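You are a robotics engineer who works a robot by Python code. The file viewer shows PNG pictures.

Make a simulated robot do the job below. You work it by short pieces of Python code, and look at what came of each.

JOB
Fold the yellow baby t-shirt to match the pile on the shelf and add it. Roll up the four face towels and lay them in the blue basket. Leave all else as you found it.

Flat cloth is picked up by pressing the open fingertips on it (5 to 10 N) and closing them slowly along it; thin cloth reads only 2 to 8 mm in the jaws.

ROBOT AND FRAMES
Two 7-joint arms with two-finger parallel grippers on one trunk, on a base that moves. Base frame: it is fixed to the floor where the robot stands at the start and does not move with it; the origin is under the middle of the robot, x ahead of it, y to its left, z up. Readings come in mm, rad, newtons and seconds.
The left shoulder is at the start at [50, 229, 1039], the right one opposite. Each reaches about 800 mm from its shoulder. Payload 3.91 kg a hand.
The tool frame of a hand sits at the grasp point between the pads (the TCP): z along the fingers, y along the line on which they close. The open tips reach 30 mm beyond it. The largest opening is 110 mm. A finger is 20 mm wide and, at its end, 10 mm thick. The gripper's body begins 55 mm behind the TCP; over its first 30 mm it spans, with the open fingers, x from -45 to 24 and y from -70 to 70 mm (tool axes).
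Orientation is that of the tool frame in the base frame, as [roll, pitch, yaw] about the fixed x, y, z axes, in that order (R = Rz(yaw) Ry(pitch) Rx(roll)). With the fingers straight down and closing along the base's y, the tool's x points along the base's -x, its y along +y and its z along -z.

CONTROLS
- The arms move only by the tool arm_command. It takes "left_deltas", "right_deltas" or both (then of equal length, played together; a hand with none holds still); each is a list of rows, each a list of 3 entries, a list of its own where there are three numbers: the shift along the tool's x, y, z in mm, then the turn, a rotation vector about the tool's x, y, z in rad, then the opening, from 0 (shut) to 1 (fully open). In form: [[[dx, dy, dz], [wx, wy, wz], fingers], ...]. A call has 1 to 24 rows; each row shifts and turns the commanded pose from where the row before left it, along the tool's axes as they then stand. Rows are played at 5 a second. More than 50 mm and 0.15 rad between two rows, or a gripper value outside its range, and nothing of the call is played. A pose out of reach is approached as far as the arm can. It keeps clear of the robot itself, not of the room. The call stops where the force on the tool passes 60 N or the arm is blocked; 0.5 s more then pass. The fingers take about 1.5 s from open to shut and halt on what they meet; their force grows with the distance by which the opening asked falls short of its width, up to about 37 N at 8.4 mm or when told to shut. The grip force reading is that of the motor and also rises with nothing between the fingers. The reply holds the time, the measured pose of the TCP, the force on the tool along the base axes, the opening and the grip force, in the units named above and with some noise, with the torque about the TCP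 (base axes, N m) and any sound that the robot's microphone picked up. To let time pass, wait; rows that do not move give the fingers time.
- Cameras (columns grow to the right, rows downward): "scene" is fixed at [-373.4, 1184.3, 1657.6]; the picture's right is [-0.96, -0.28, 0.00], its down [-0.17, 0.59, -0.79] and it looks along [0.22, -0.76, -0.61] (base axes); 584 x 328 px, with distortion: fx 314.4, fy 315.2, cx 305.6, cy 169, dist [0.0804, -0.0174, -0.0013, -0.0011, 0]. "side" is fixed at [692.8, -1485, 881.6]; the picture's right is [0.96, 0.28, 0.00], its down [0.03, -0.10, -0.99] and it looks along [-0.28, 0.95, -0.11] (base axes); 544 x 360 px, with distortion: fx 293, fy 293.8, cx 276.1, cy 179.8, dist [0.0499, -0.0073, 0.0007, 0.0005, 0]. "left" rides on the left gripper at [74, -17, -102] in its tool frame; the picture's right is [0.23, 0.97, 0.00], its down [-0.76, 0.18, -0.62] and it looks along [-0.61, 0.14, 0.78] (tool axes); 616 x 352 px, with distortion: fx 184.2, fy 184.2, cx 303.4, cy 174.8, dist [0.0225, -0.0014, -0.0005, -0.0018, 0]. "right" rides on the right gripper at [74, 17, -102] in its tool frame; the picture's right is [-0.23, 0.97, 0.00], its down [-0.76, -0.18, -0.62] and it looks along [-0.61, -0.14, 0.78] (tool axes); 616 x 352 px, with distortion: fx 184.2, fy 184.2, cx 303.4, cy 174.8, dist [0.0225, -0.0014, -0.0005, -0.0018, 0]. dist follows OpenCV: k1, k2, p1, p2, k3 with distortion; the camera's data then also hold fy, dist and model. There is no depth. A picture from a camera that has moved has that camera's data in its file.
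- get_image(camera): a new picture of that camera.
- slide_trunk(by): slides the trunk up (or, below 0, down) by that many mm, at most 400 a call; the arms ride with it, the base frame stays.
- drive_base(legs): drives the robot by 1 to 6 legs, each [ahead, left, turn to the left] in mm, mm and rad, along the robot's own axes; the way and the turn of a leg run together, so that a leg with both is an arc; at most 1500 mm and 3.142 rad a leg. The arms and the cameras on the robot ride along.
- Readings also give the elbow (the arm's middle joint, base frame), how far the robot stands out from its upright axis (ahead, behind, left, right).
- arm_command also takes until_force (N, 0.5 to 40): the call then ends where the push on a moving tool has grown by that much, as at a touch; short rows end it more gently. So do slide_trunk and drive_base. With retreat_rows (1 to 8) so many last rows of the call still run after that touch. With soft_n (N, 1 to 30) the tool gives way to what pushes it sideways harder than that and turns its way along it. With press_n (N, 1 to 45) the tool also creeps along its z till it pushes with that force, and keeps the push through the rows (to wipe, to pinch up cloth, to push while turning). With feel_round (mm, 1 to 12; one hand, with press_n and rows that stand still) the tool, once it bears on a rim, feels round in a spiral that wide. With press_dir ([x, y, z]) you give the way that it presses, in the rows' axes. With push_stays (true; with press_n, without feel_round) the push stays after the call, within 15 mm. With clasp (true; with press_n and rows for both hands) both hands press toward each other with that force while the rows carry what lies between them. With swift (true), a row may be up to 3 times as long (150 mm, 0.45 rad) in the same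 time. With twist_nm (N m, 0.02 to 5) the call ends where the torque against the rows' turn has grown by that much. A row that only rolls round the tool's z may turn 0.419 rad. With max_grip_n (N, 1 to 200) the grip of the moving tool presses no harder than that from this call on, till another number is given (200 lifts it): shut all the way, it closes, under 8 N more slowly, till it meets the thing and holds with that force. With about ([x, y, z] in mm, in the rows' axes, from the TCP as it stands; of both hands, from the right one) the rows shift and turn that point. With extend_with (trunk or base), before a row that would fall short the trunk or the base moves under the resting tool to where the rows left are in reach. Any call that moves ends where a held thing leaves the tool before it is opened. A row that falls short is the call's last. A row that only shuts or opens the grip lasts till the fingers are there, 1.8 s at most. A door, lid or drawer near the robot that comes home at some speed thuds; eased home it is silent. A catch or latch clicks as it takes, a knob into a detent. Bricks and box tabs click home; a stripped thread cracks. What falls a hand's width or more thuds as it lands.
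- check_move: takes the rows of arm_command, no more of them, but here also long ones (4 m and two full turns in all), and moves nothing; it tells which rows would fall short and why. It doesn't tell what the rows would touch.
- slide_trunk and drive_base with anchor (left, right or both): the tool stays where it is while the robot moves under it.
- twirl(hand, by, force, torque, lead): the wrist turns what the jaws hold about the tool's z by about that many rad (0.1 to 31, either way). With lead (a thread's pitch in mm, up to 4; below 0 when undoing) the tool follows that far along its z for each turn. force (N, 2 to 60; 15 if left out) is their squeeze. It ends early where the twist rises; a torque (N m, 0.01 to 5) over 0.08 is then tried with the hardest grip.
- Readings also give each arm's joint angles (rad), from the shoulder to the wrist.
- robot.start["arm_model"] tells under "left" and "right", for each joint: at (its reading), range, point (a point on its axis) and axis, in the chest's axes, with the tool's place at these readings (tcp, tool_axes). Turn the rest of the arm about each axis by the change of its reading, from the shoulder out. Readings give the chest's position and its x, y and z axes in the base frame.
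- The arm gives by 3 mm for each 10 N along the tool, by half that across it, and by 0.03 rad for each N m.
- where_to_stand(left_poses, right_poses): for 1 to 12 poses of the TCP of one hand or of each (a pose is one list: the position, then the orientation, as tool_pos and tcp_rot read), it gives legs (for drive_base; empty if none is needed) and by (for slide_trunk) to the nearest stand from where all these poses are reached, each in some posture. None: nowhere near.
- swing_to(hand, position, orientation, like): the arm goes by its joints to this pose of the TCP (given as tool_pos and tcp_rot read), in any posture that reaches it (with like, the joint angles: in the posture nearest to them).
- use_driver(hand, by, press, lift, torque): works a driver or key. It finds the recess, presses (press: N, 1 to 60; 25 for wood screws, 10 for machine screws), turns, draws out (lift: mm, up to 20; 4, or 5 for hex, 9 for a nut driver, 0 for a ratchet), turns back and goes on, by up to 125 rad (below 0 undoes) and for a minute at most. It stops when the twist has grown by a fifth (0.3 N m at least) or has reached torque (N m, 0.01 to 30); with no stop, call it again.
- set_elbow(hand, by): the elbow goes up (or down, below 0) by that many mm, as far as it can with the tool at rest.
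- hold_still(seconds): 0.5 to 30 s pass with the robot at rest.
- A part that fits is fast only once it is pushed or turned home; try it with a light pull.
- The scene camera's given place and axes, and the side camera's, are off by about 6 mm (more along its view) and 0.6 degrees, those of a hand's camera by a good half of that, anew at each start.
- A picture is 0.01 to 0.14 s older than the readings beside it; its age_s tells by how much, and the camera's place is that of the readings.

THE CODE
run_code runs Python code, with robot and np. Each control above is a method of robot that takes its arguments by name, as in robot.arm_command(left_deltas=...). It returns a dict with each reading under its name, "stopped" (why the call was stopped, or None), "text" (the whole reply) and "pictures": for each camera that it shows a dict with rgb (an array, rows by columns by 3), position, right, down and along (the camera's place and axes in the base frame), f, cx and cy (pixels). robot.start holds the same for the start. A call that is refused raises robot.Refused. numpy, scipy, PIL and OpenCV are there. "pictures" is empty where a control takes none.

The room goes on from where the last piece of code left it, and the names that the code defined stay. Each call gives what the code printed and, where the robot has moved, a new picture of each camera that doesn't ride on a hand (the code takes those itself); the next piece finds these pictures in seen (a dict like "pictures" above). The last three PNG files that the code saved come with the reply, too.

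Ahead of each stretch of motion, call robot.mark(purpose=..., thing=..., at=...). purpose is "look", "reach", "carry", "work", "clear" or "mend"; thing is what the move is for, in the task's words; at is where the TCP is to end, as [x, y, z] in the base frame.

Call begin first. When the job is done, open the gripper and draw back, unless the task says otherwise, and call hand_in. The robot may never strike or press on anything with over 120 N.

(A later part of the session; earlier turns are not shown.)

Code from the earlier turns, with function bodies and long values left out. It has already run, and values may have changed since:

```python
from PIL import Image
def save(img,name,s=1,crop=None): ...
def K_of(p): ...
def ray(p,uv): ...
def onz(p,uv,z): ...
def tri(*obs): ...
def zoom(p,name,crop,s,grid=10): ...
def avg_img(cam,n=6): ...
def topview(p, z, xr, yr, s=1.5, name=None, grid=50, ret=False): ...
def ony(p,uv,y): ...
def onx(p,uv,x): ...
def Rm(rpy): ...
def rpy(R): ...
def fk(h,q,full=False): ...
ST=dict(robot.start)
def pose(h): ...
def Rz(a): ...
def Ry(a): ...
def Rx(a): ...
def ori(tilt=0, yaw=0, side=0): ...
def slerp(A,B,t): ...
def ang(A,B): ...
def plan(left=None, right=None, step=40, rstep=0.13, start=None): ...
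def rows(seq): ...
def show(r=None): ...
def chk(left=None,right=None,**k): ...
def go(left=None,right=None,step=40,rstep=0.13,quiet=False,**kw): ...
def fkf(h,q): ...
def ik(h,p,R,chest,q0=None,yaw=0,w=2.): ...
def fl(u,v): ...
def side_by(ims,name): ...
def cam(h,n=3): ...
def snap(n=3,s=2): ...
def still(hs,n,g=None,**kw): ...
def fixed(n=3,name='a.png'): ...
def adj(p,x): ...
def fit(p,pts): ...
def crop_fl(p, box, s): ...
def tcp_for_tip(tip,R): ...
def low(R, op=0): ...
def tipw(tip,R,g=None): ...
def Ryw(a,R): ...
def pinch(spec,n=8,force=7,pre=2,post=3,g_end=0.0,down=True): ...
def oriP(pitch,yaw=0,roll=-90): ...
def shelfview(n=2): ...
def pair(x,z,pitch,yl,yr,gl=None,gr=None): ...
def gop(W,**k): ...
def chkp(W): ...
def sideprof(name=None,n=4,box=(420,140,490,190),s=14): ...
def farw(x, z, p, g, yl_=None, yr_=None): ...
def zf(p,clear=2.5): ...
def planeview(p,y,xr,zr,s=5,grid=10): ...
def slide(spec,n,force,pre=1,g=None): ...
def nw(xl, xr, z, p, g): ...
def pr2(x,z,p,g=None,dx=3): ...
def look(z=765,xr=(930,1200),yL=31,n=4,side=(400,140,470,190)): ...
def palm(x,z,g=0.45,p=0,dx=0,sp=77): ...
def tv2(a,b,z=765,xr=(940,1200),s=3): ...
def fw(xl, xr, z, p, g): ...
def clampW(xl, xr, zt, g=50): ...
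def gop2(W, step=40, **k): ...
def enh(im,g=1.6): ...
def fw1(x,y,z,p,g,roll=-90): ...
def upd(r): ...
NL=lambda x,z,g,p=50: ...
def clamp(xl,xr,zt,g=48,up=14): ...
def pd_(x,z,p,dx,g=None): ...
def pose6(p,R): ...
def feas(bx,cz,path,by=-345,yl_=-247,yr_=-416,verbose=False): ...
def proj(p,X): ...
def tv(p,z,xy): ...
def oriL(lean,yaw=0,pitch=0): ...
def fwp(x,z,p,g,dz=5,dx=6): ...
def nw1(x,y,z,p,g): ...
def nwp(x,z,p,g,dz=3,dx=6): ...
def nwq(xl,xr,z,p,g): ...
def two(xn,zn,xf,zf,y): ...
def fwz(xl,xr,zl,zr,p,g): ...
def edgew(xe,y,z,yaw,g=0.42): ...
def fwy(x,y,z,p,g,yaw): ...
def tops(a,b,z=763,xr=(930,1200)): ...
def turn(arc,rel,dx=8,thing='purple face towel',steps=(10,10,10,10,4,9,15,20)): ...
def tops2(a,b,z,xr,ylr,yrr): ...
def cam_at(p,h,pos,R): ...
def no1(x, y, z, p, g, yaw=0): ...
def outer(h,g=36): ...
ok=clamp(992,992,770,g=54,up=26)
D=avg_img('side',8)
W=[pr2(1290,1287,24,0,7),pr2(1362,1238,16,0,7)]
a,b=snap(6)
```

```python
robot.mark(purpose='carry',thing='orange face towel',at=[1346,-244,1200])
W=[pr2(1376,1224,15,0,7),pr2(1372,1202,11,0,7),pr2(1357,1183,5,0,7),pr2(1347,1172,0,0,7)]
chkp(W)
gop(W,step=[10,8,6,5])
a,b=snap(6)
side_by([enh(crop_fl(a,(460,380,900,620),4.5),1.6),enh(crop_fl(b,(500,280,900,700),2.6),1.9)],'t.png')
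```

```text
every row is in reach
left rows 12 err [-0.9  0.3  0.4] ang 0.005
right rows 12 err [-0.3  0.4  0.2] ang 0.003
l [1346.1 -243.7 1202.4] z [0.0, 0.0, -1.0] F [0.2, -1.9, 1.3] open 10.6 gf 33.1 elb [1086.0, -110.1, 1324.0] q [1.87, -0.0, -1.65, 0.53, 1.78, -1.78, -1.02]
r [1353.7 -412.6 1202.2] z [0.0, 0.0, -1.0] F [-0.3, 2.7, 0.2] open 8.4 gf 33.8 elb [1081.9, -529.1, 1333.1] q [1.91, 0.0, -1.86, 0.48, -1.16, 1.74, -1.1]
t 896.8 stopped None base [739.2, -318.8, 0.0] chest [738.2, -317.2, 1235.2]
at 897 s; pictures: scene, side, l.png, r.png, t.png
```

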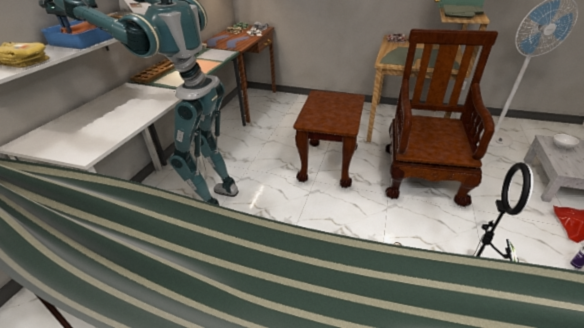

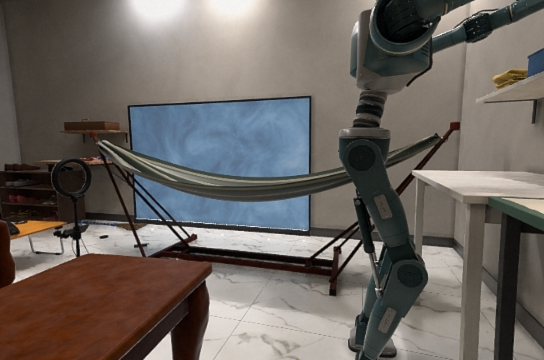

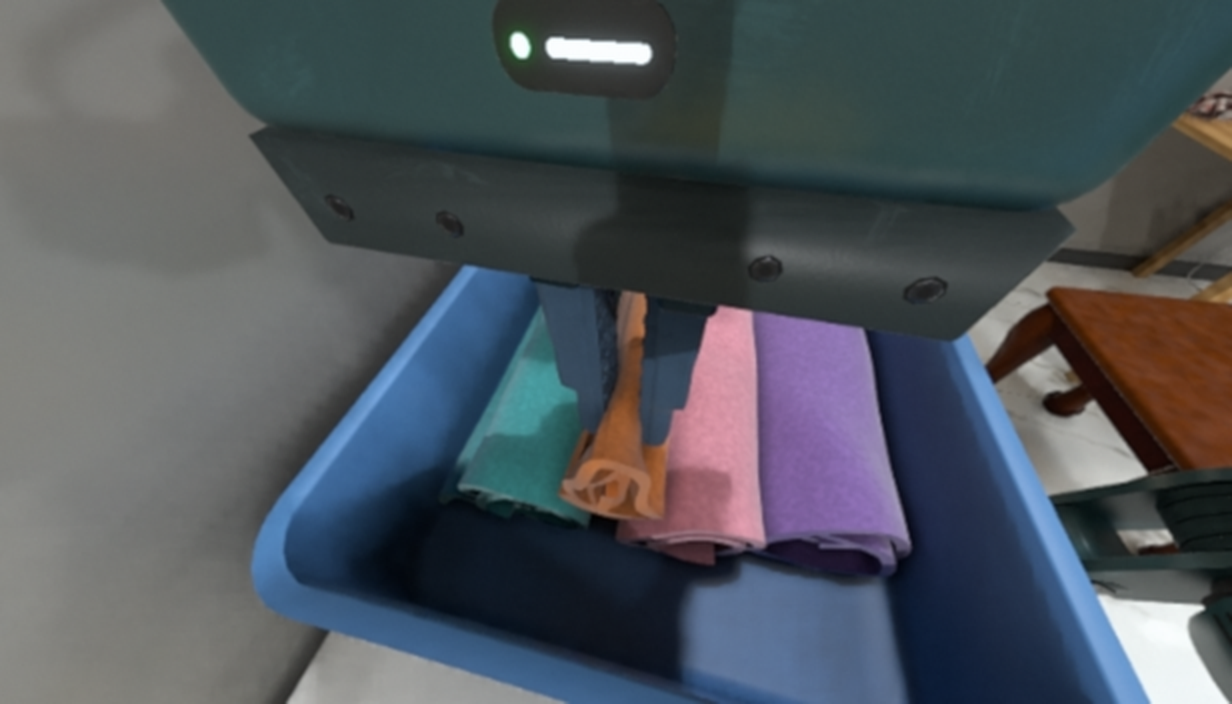

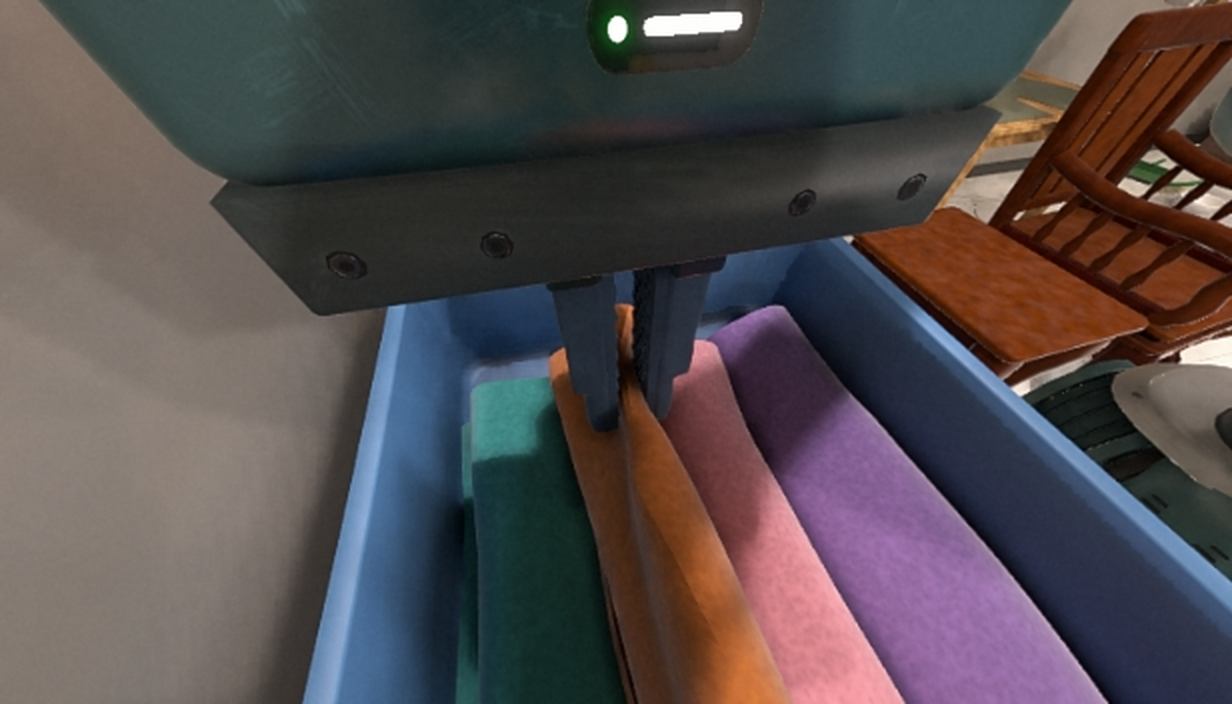

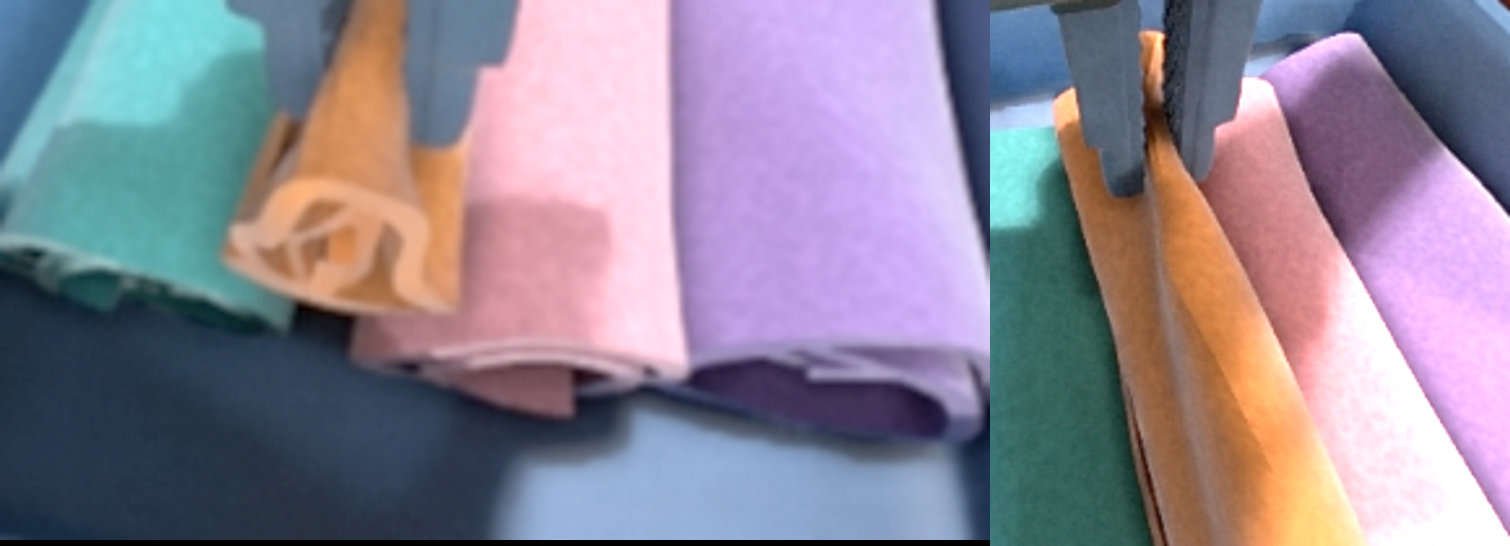

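```python
robot.mark(purpose='carry',thing='orange face towel',at=[1352,-244,1178])
W=[pr2(1357,1165,9,0,8),pr2(1362,1150,14,0,9)]
chkp(W)
gop(W,step=[4,3.5],rstep=0.06)
a,b=snap(6)
side_by([enh(crop_fl(a,(460,380,900,620),4.5),1.6),enh(crop_fl(b,(500,280,900,700),2.6),1.9)],'t.png')
```

```text
every row is in reach
left rows 8 err [-1.  -0.6  0.7] ang 0.008
right rows 8 err [-1.5  0.1  0.5] ang 0.011
l [1353.7 -244.6 1179.8] z [0.24, 0.0, -0.97] F [0.1, -2.3, 3.6] open 10.6 gf 32.1 elb [1083.0, -51.0, 1328.1] q [1.89, 0.18, -1.73, 0.96, 1.72, -1.5, -0.81]
r [1362.2 -412.9 1179.6] z [0.23, -0.0, -0.97] F [-1.3, 3.7, 2.0] open 8.1 gf 33.7 elb [1074.0, -586.0, 1349.1] q [1.97, 0.19, -1.94, 0.93, -1.24, 1.41, -0.88]
t 898.9 stopped None base [739.2, -318.8, 0.0] chest [737.7, -317.2, 1235.3]
at 899 s; pictures: scene, side, l.png, r.png, t.png
```

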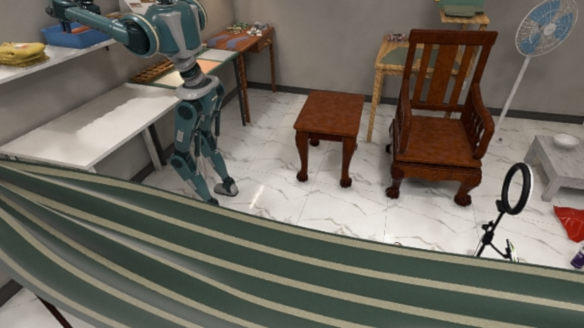

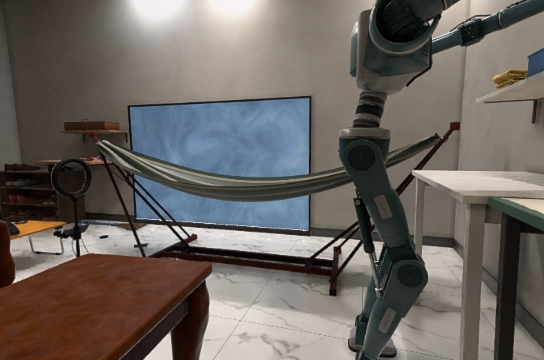

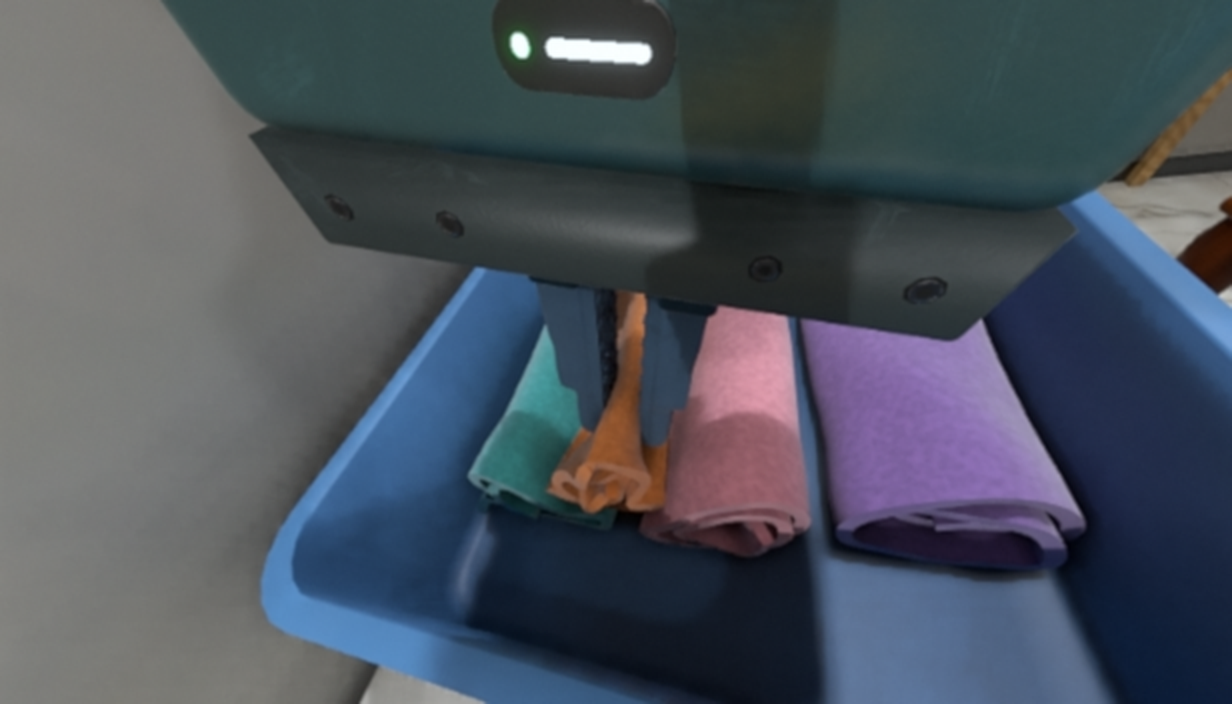

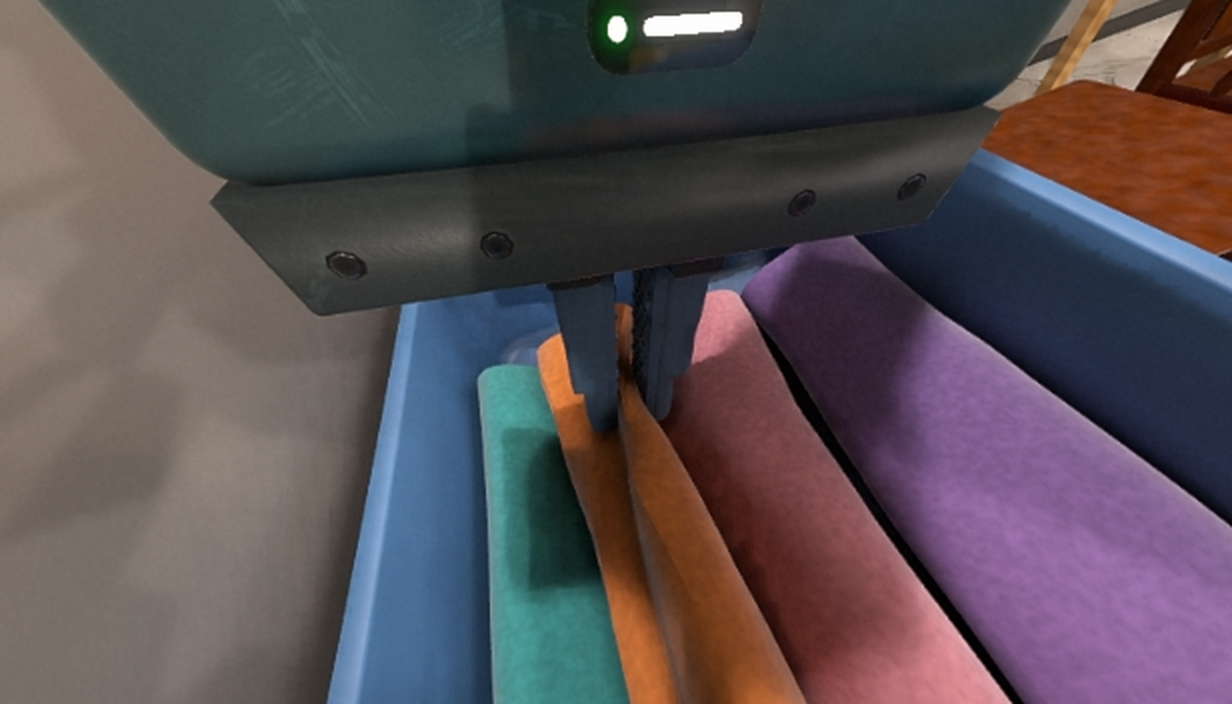

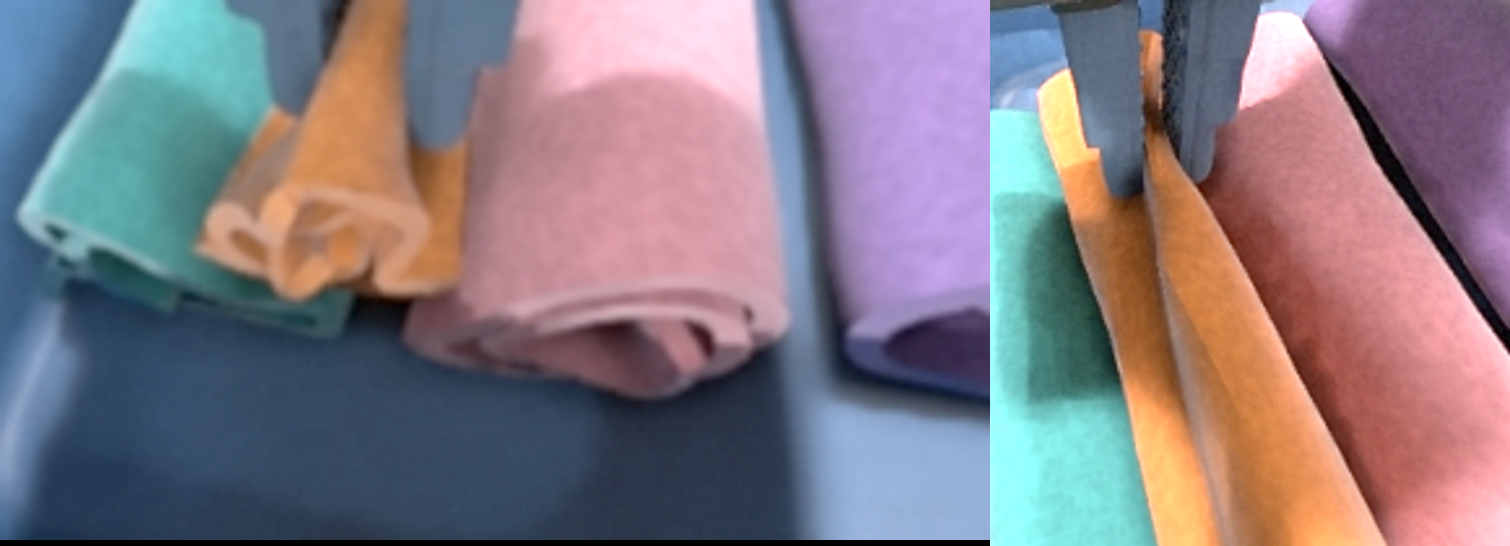

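```python
W=[pr2(1359,1163,12,0,9),pr2(1346,1169,10,0,8),pr2(1334,1167,8,0,7)]
gop(W,step=[5,5,5],rstep=0.06,quiet=True)
robot.mark(purpose='clear',thing='orange face towel',at=[1340,-244,1235])
W=[nwq(1328,1336,1167,8,16),nwq(1323,1331,1170,8,30),nwq(1317,1325,1186,7,38),nwq(1312,1320,1205,6,64)]
gop(W,step=[3,3,6,10])
a,b=snap(6)
side_by([enh(crop_fl(a,(460,380,900,640),4.5),1.6),enh(crop_fl(b,(500,280,900,700),2.6),1.9)],'s.png')
side_by([enh(topview(a,1155,(1210,1440),(-380,-170),s=3.4,grid=20),1.4),enh(topview(b,1155,(1210,1440),(-500,-290),s=3.4,grid=20),1.7)],'t.png')
```

```text
left rows 9 err [-1.3  0.5 -0.6] ang 0.005
right rows 9 err [-1.5 -1.2  0.1] ang 0.011
l [1339.4 -243.5 1237.6] z [0.11, -0.0, -0.99] F [0.1, 0.8, 1.4] open 63.8 gf 0.2 elb [1078.0, -81.9, 1347.0] q [1.95, 0.09, -1.65, 0.72, 1.79, -1.73, -0.93]
r [1347.2 -414.2 1238.3] z [0.11, -0.01, -0.99] F [-0.3, 0.4, -0.2] open 64.0 gf 0.1 elb [1069.9, -557.0, 1364.1] q [2.02, 0.1, -1.88, 0.7, -1.15, 1.66, -1.0]
t 903.7 stopped None base [739.2, -318.8, 0.0] chest [738.5, -317.3, 1235.3]
at 904 s; pictures: scene, side, r.png, s.png, t.png
```

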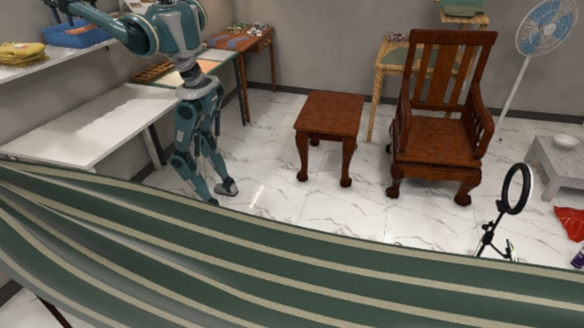

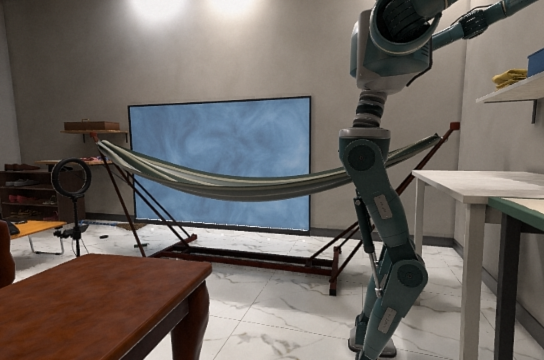

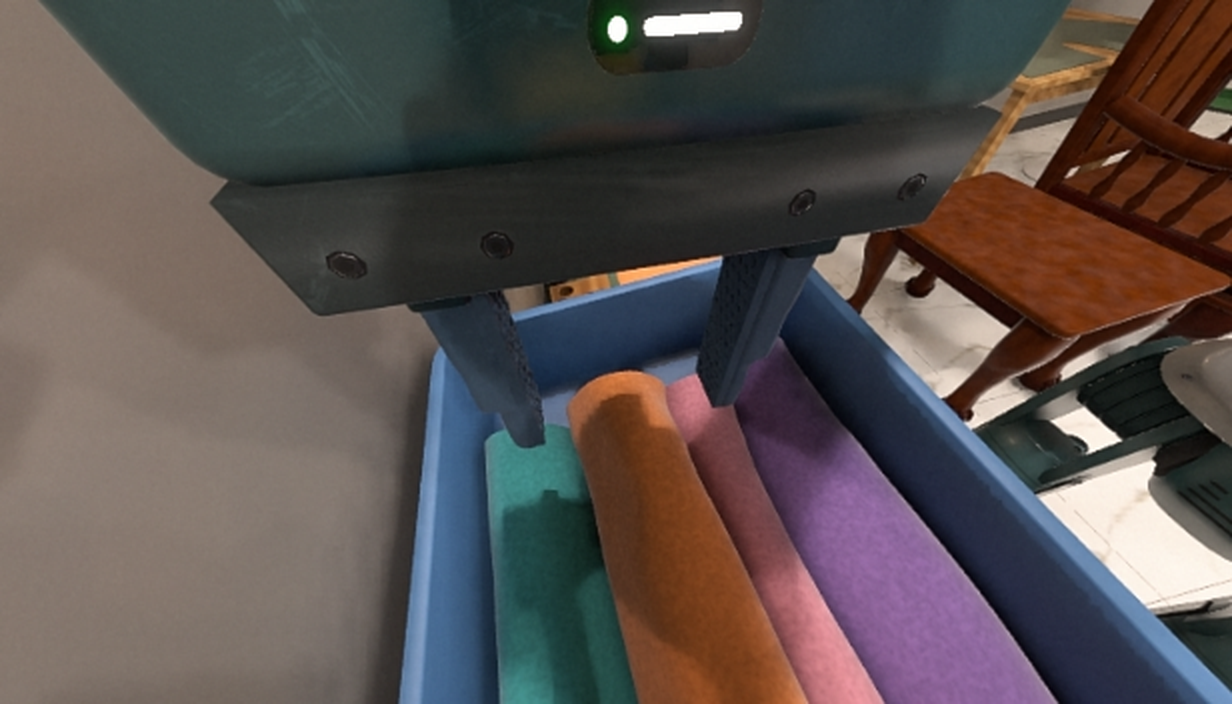

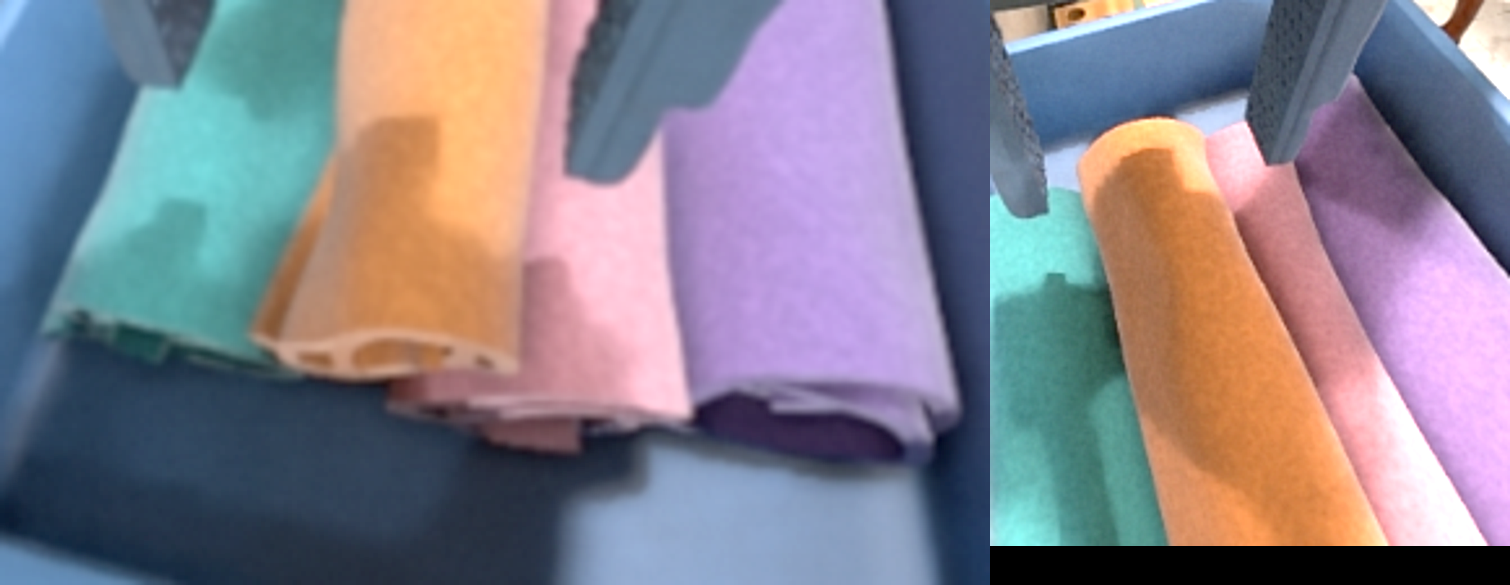

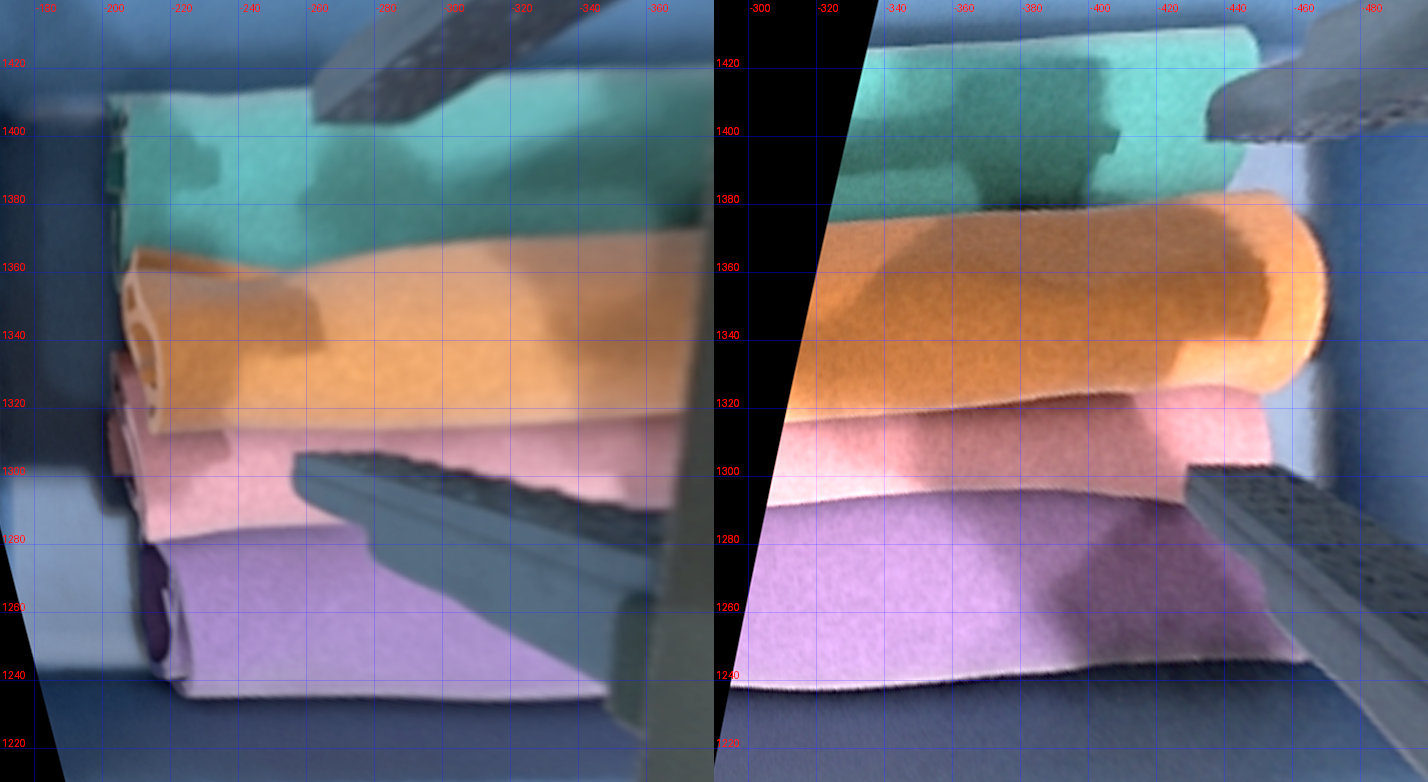

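```python
aP,bP=a,b
robot.mark(purpose='reach',thing='orange face towel',at=[1340,-250,1186])
yl,yr=-250,-419
W=[(two(1309,1180,1371,1182,yl),two(1316,1180,1383,1182,yr)),(two(1309,1155,1371,1157,yl),two(1316,1155,1383,1157,yr))]
chkp(W)
gop(W,step=[12,8])
a,b=snap(6)
side_by([enh(crop_fl(a,(420,360,900,620),4),1.6),enh(crop_fl(b,(460,280,900,700),2.4),1.9)],'s.png')
```

```text
every row is in reach
left rows 7 err [0.6 0.2 0.3] ang 0.002
right rows 7 err [-0.1  0.6  0.6] ang 0.003
l [1339.6 -249.8 1186.3] z [0.03, 0.0, -1.0] F [0.4, 1.4, 2.0] open 60.9 gf 0.0 elb [1085.9, -86.9, 1324.0] q [1.87, 0.07, -1.69, 0.71, 1.82, -1.7, -0.92]
r [1348.5 -418.4 1186.6] z [0.03, 0.0, -1.0] F [-0.2, 0.2, 0.4] open 67.1 gf 0.1 elb [1080.9, -561.0, 1338.0] q [1.93, 0.11, -1.89, 0.7, -1.15, 1.64, -1.01]
t 905.6 stopped None base [739.2, -318.8, 0.0] chest [738.4, -317.2, 1235.6]
at 906 s; pictures: scene, side, l.png, r.png, s.png
```

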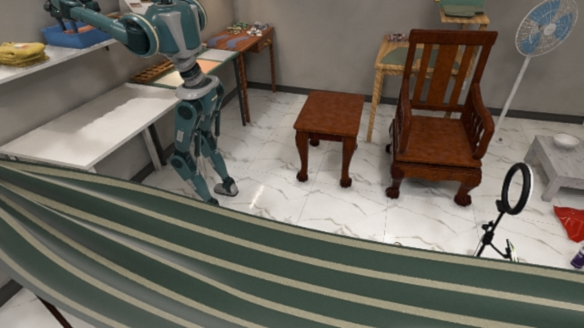

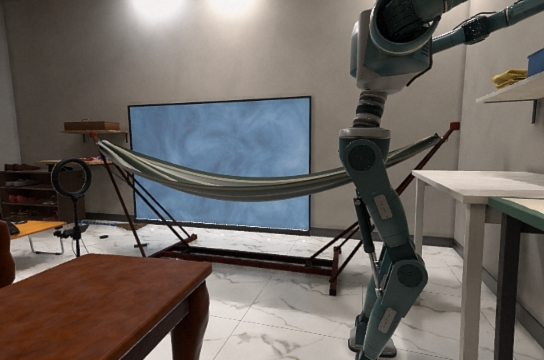

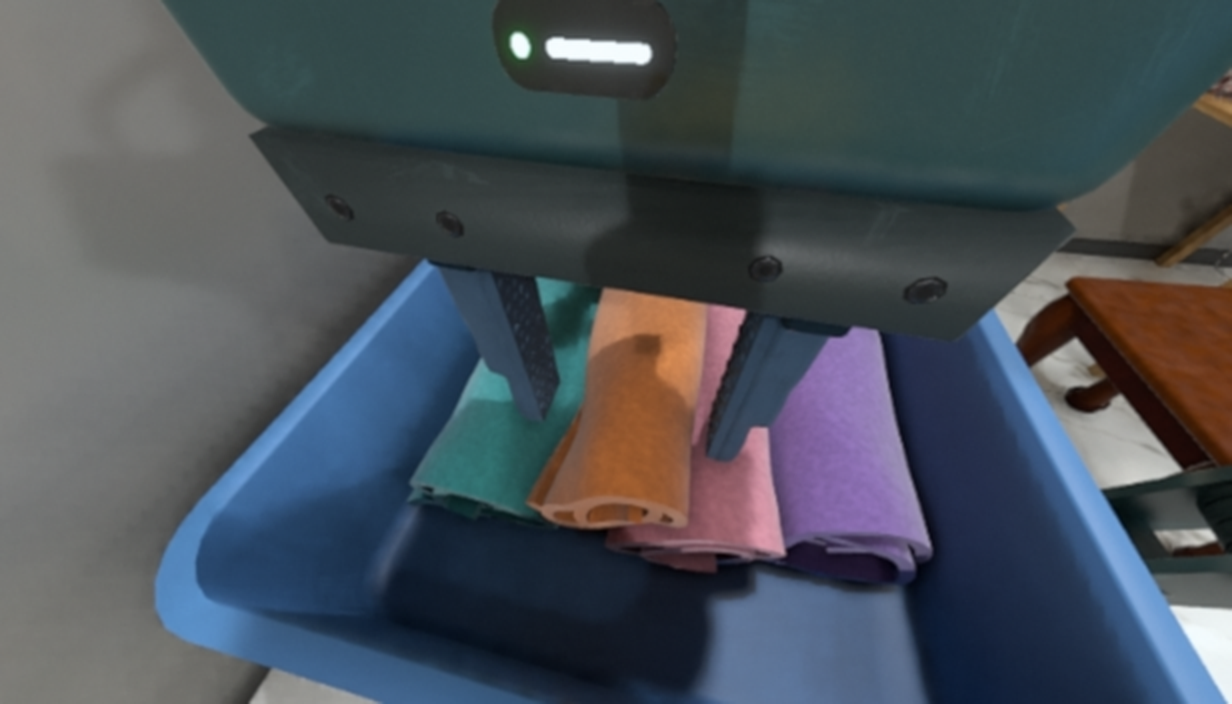

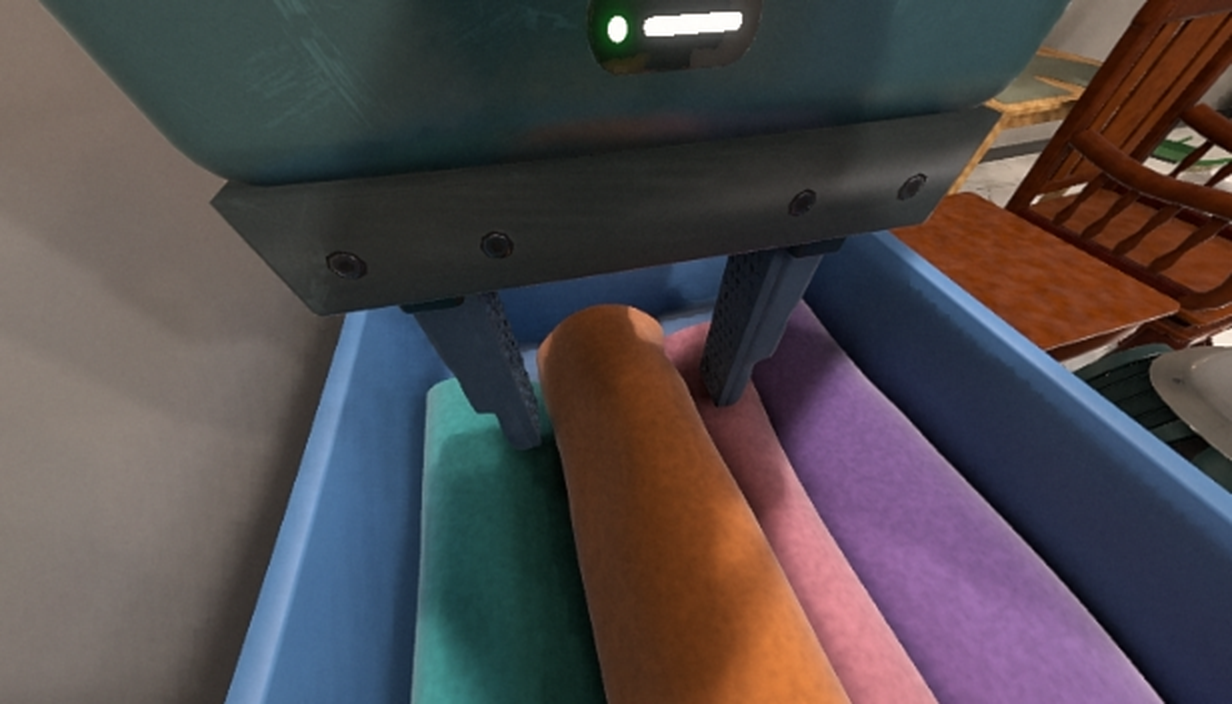

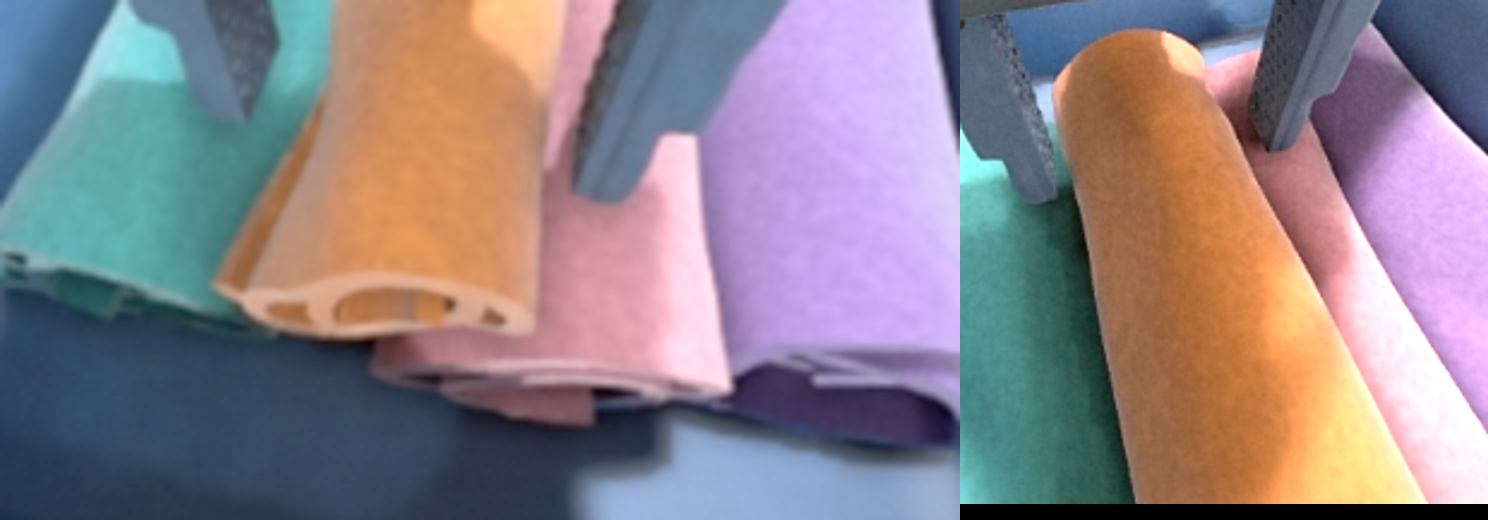

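```python
P=lambda u,v:fl(460+u/2.25,380+v/2.25);Q=lambda u,v:fl(420+u/2,360+v/2)
for n,p,q in [('or top',(390,331),(400,278)),('or back',(516,368),(532,325)),('or tail',(252,335),(214,287)),('pink front',(388,406),(371,373)),('pink back',(692,415),(731,390)),('pink inner',(580,450),(593,425)),('purple inner',(772,408),(814,383))]:
    print(n,tri((aP,P(*p)),(a,Q(*q))))
S=avg_img('scene',8)
Image.fromarray(S['rgb']).crop((30,5,140,60)).resize((1320,660),Image.BICUBIC).save('t.png')
```

```text
or top (array([1331.1, -204.2, 1203.5]), [1.1, 1.1])
or back (array([1313.1, -212.1, 1167.5]), [0.1, 0.1])
or tail (array([1367. , -209.9, 1154.5]), [0.2, 0.2])
pink front (array([1344.8, -214.7, 1088.3]), [0.1, 0.1])
pink back (array([1279.5, -214.9, 1149.3]), [0.2, 0.2])
pink inner (array([1298.7, -207.3, 1134.4]), [0.0, 0.0])
purple inner (array([1262.4, -222.1, 1138.7]), [0.1, 0.1])
at 906 s; pictures: t.png
```

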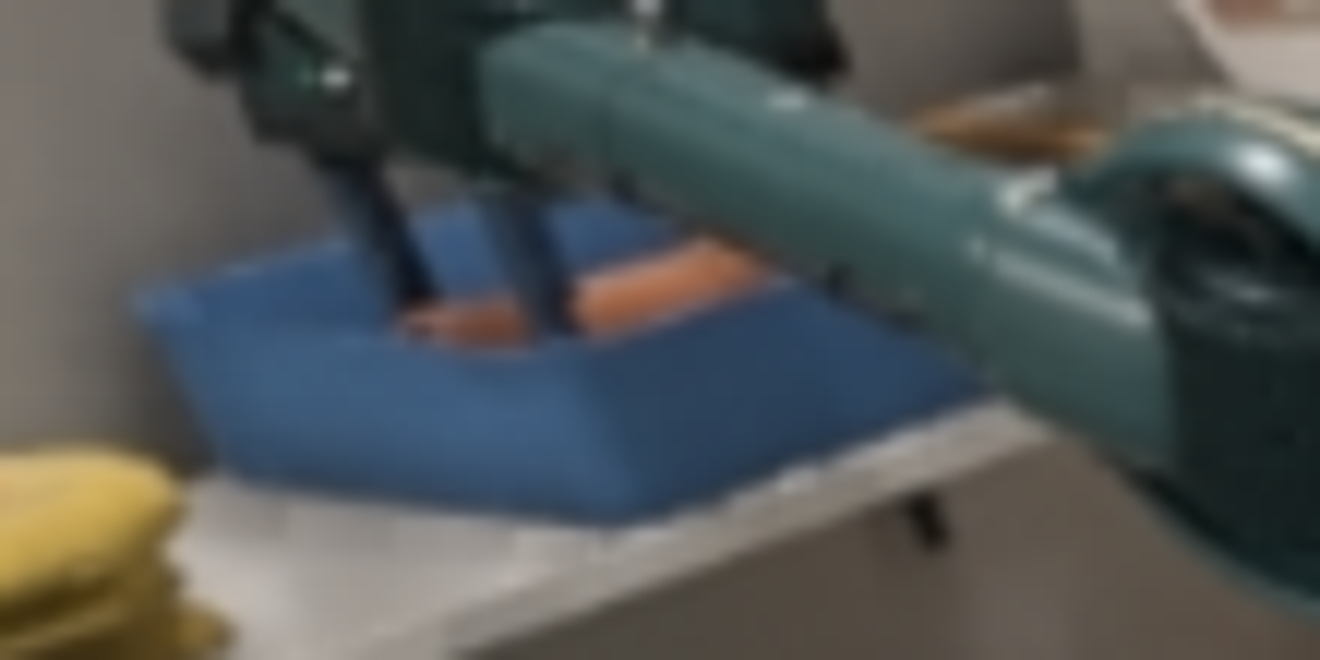

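```python
robot.mark(purpose='work',thing='orange face towel',at=[1348,-250,1188])
W=[(two(1323,1156,1366,1157,yl),two(1331,1156,1376,1157,yr)),(two(1338,1158,1358,1158.6,yl),two(1346,1158,1366,1158.6,yr))]
chkp(W)
gop(W,step=[1.3,1.1])
a,b=snap(6)
side_by([enh(crop_fl(a,(420,360,900,620),4),1.6),enh(crop_fl(b,(460,260,900,700),2.4),1.9)],'s.png')
```

```text
every row is in reach
left rows 8 err [-0.1 -0.4  0.8] ang 0.008
right rows 8 err [-0.4  0.1 -0.8] ang 0.008
l [1347.  -250.4 1189.1] z [0.02, 0.0, -1.0] F [0.1, 0.7, 1.8] open 19.8 gf 3.5 elb [1086.9, -104.1, 1321.9] q [1.86, 0.01, -1.69, 0.59, 1.81, -1.73, -0.99]
r [1354.7 -418.9 1187.5] z [0.02, 0.0, -1.0] F [-0.2, 0.8, -0.3] open 19.4 gf 1.0 elb [1083.0, -548.0, 1334.0] q [1.91, 0.07, -1.89, 0.61, -1.15, 1.67, -1.06]
t 908.3 stopped None base [739.2, -318.8, 0.0] chest [738.5, -317.2, 1235.6]
at 908 s; pictures: scene, side, l.png, r.png, s.png
```

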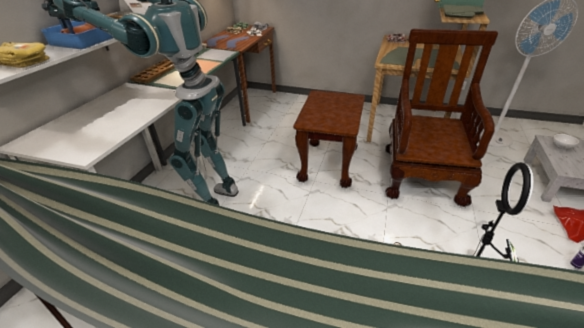

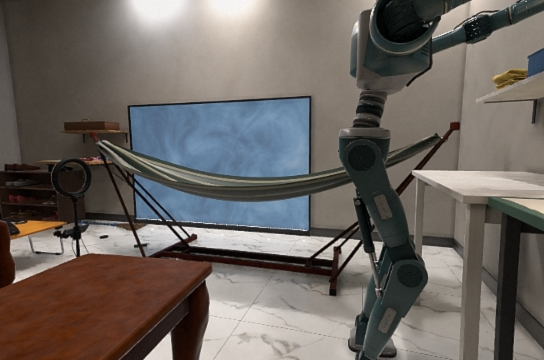

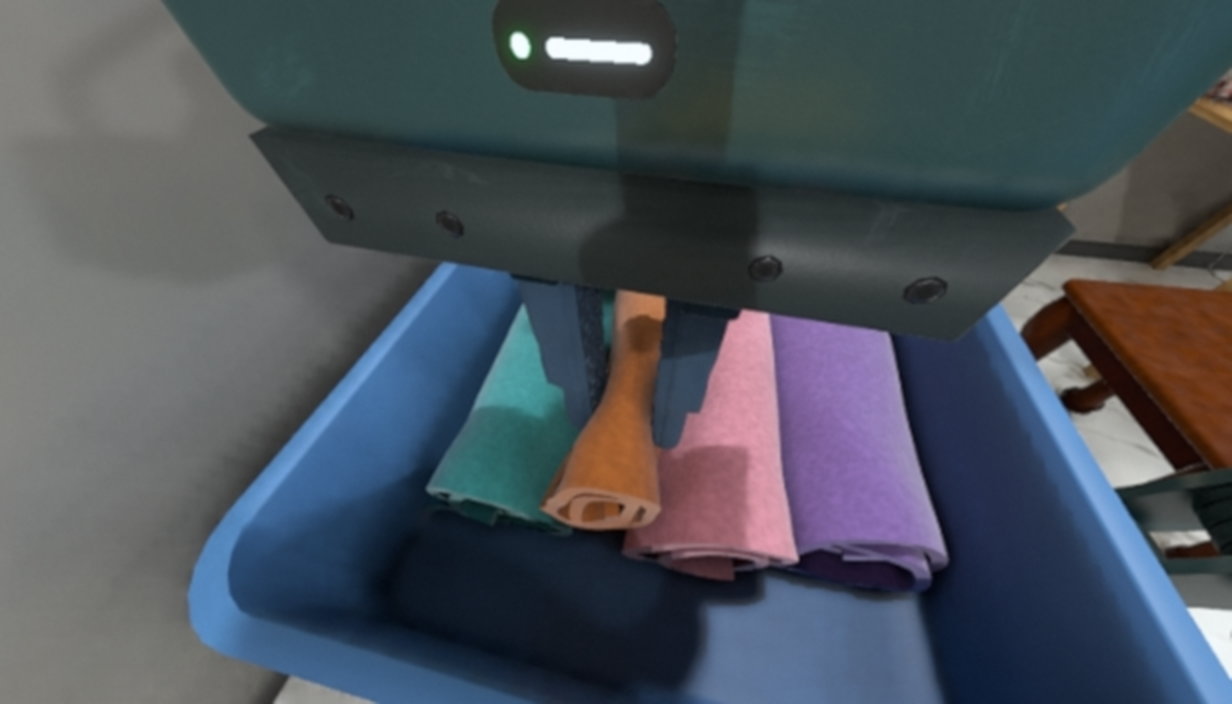

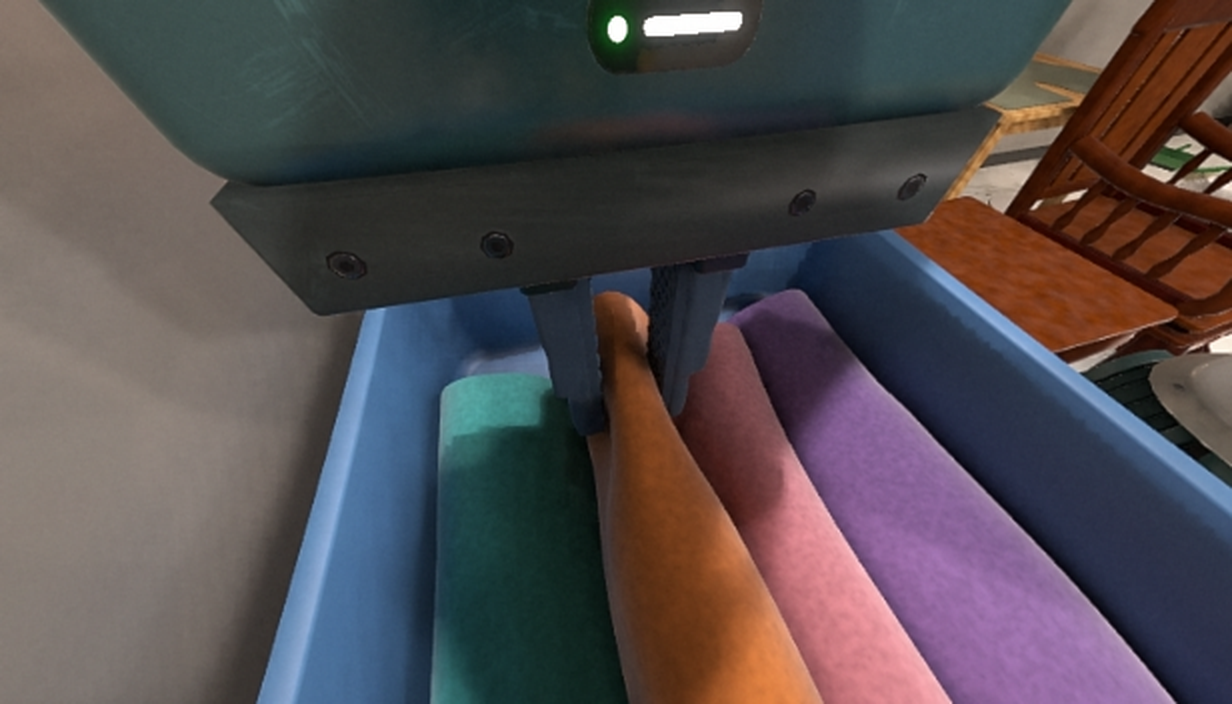

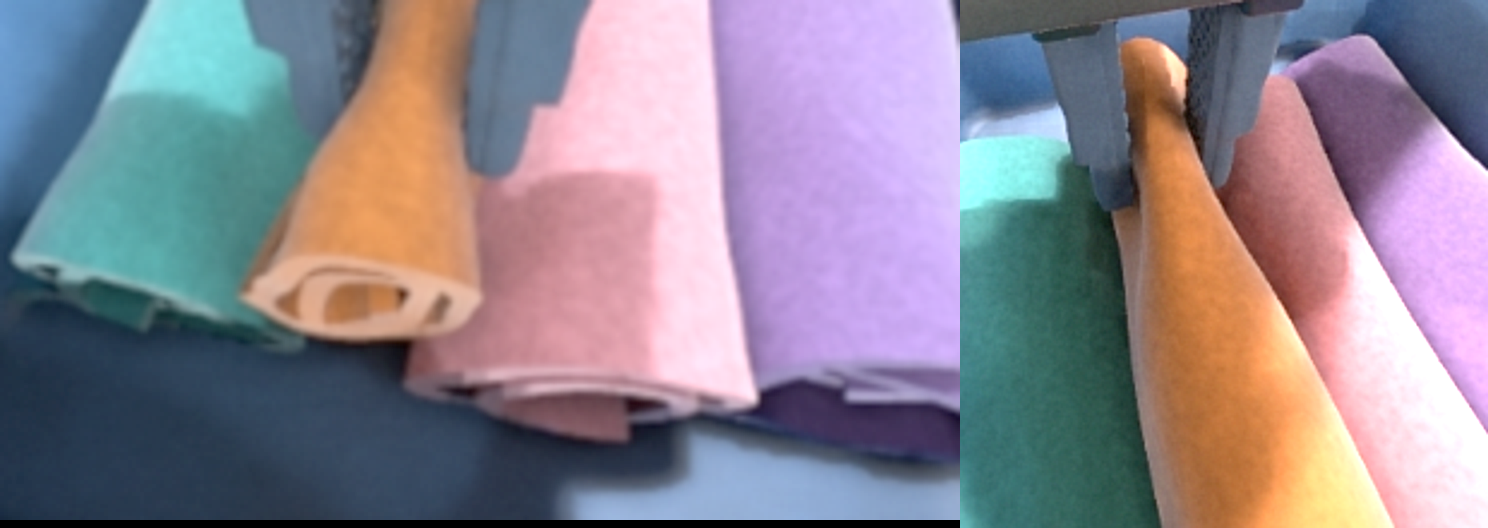

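```python
G=20/110
W=[pr2(1349,1152,8,G,8),pr2(1338,1149,10,G,8),pr2(1328,1146,8,G,8)]
chkp(W)
gop(W,step=[3,4,4],rstep=0.07)
a,b=snap(6)
side_by([enh(crop_fl(a,(420,360,900,620),4),1.6),enh(crop_fl(b,(460,260,900,700),2.4),1.9)],'s.png')
```

```text
every row is in reach
left rows 10 err [-0.4 -0.5  0.1] ang 0.007
right rows 10 err [-0.   0.3  0.5] ang 0.009
l [1323.4 -250.5 1175.8] z [0.15, -0.0, -0.99] F [0.8, 0.7, 2.8] open 19.8 gf 3.2 elb [1081.0, -42.3, 1330.0] q [1.89, 0.22, -1.71, 1.05, 1.77, -1.56, -0.74]
r [1331.8 -418.7 1176.2] z [0.15, 0.01, -0.99] F [-0.1, 0.9, 1.5] open 19.4 gf 0.8 elb [1070.0, -607.9, 1352.2] q [1.98, 0.26, -1.9, 1.06, -1.22, 1.47, -0.83]
t 910.8 stopped None base [739.2, -318.8, 0.0] chest [738.3, -317.2, 1236.1]
at 911 s; pictures: scene, side, l.png, r.png, s.png
```

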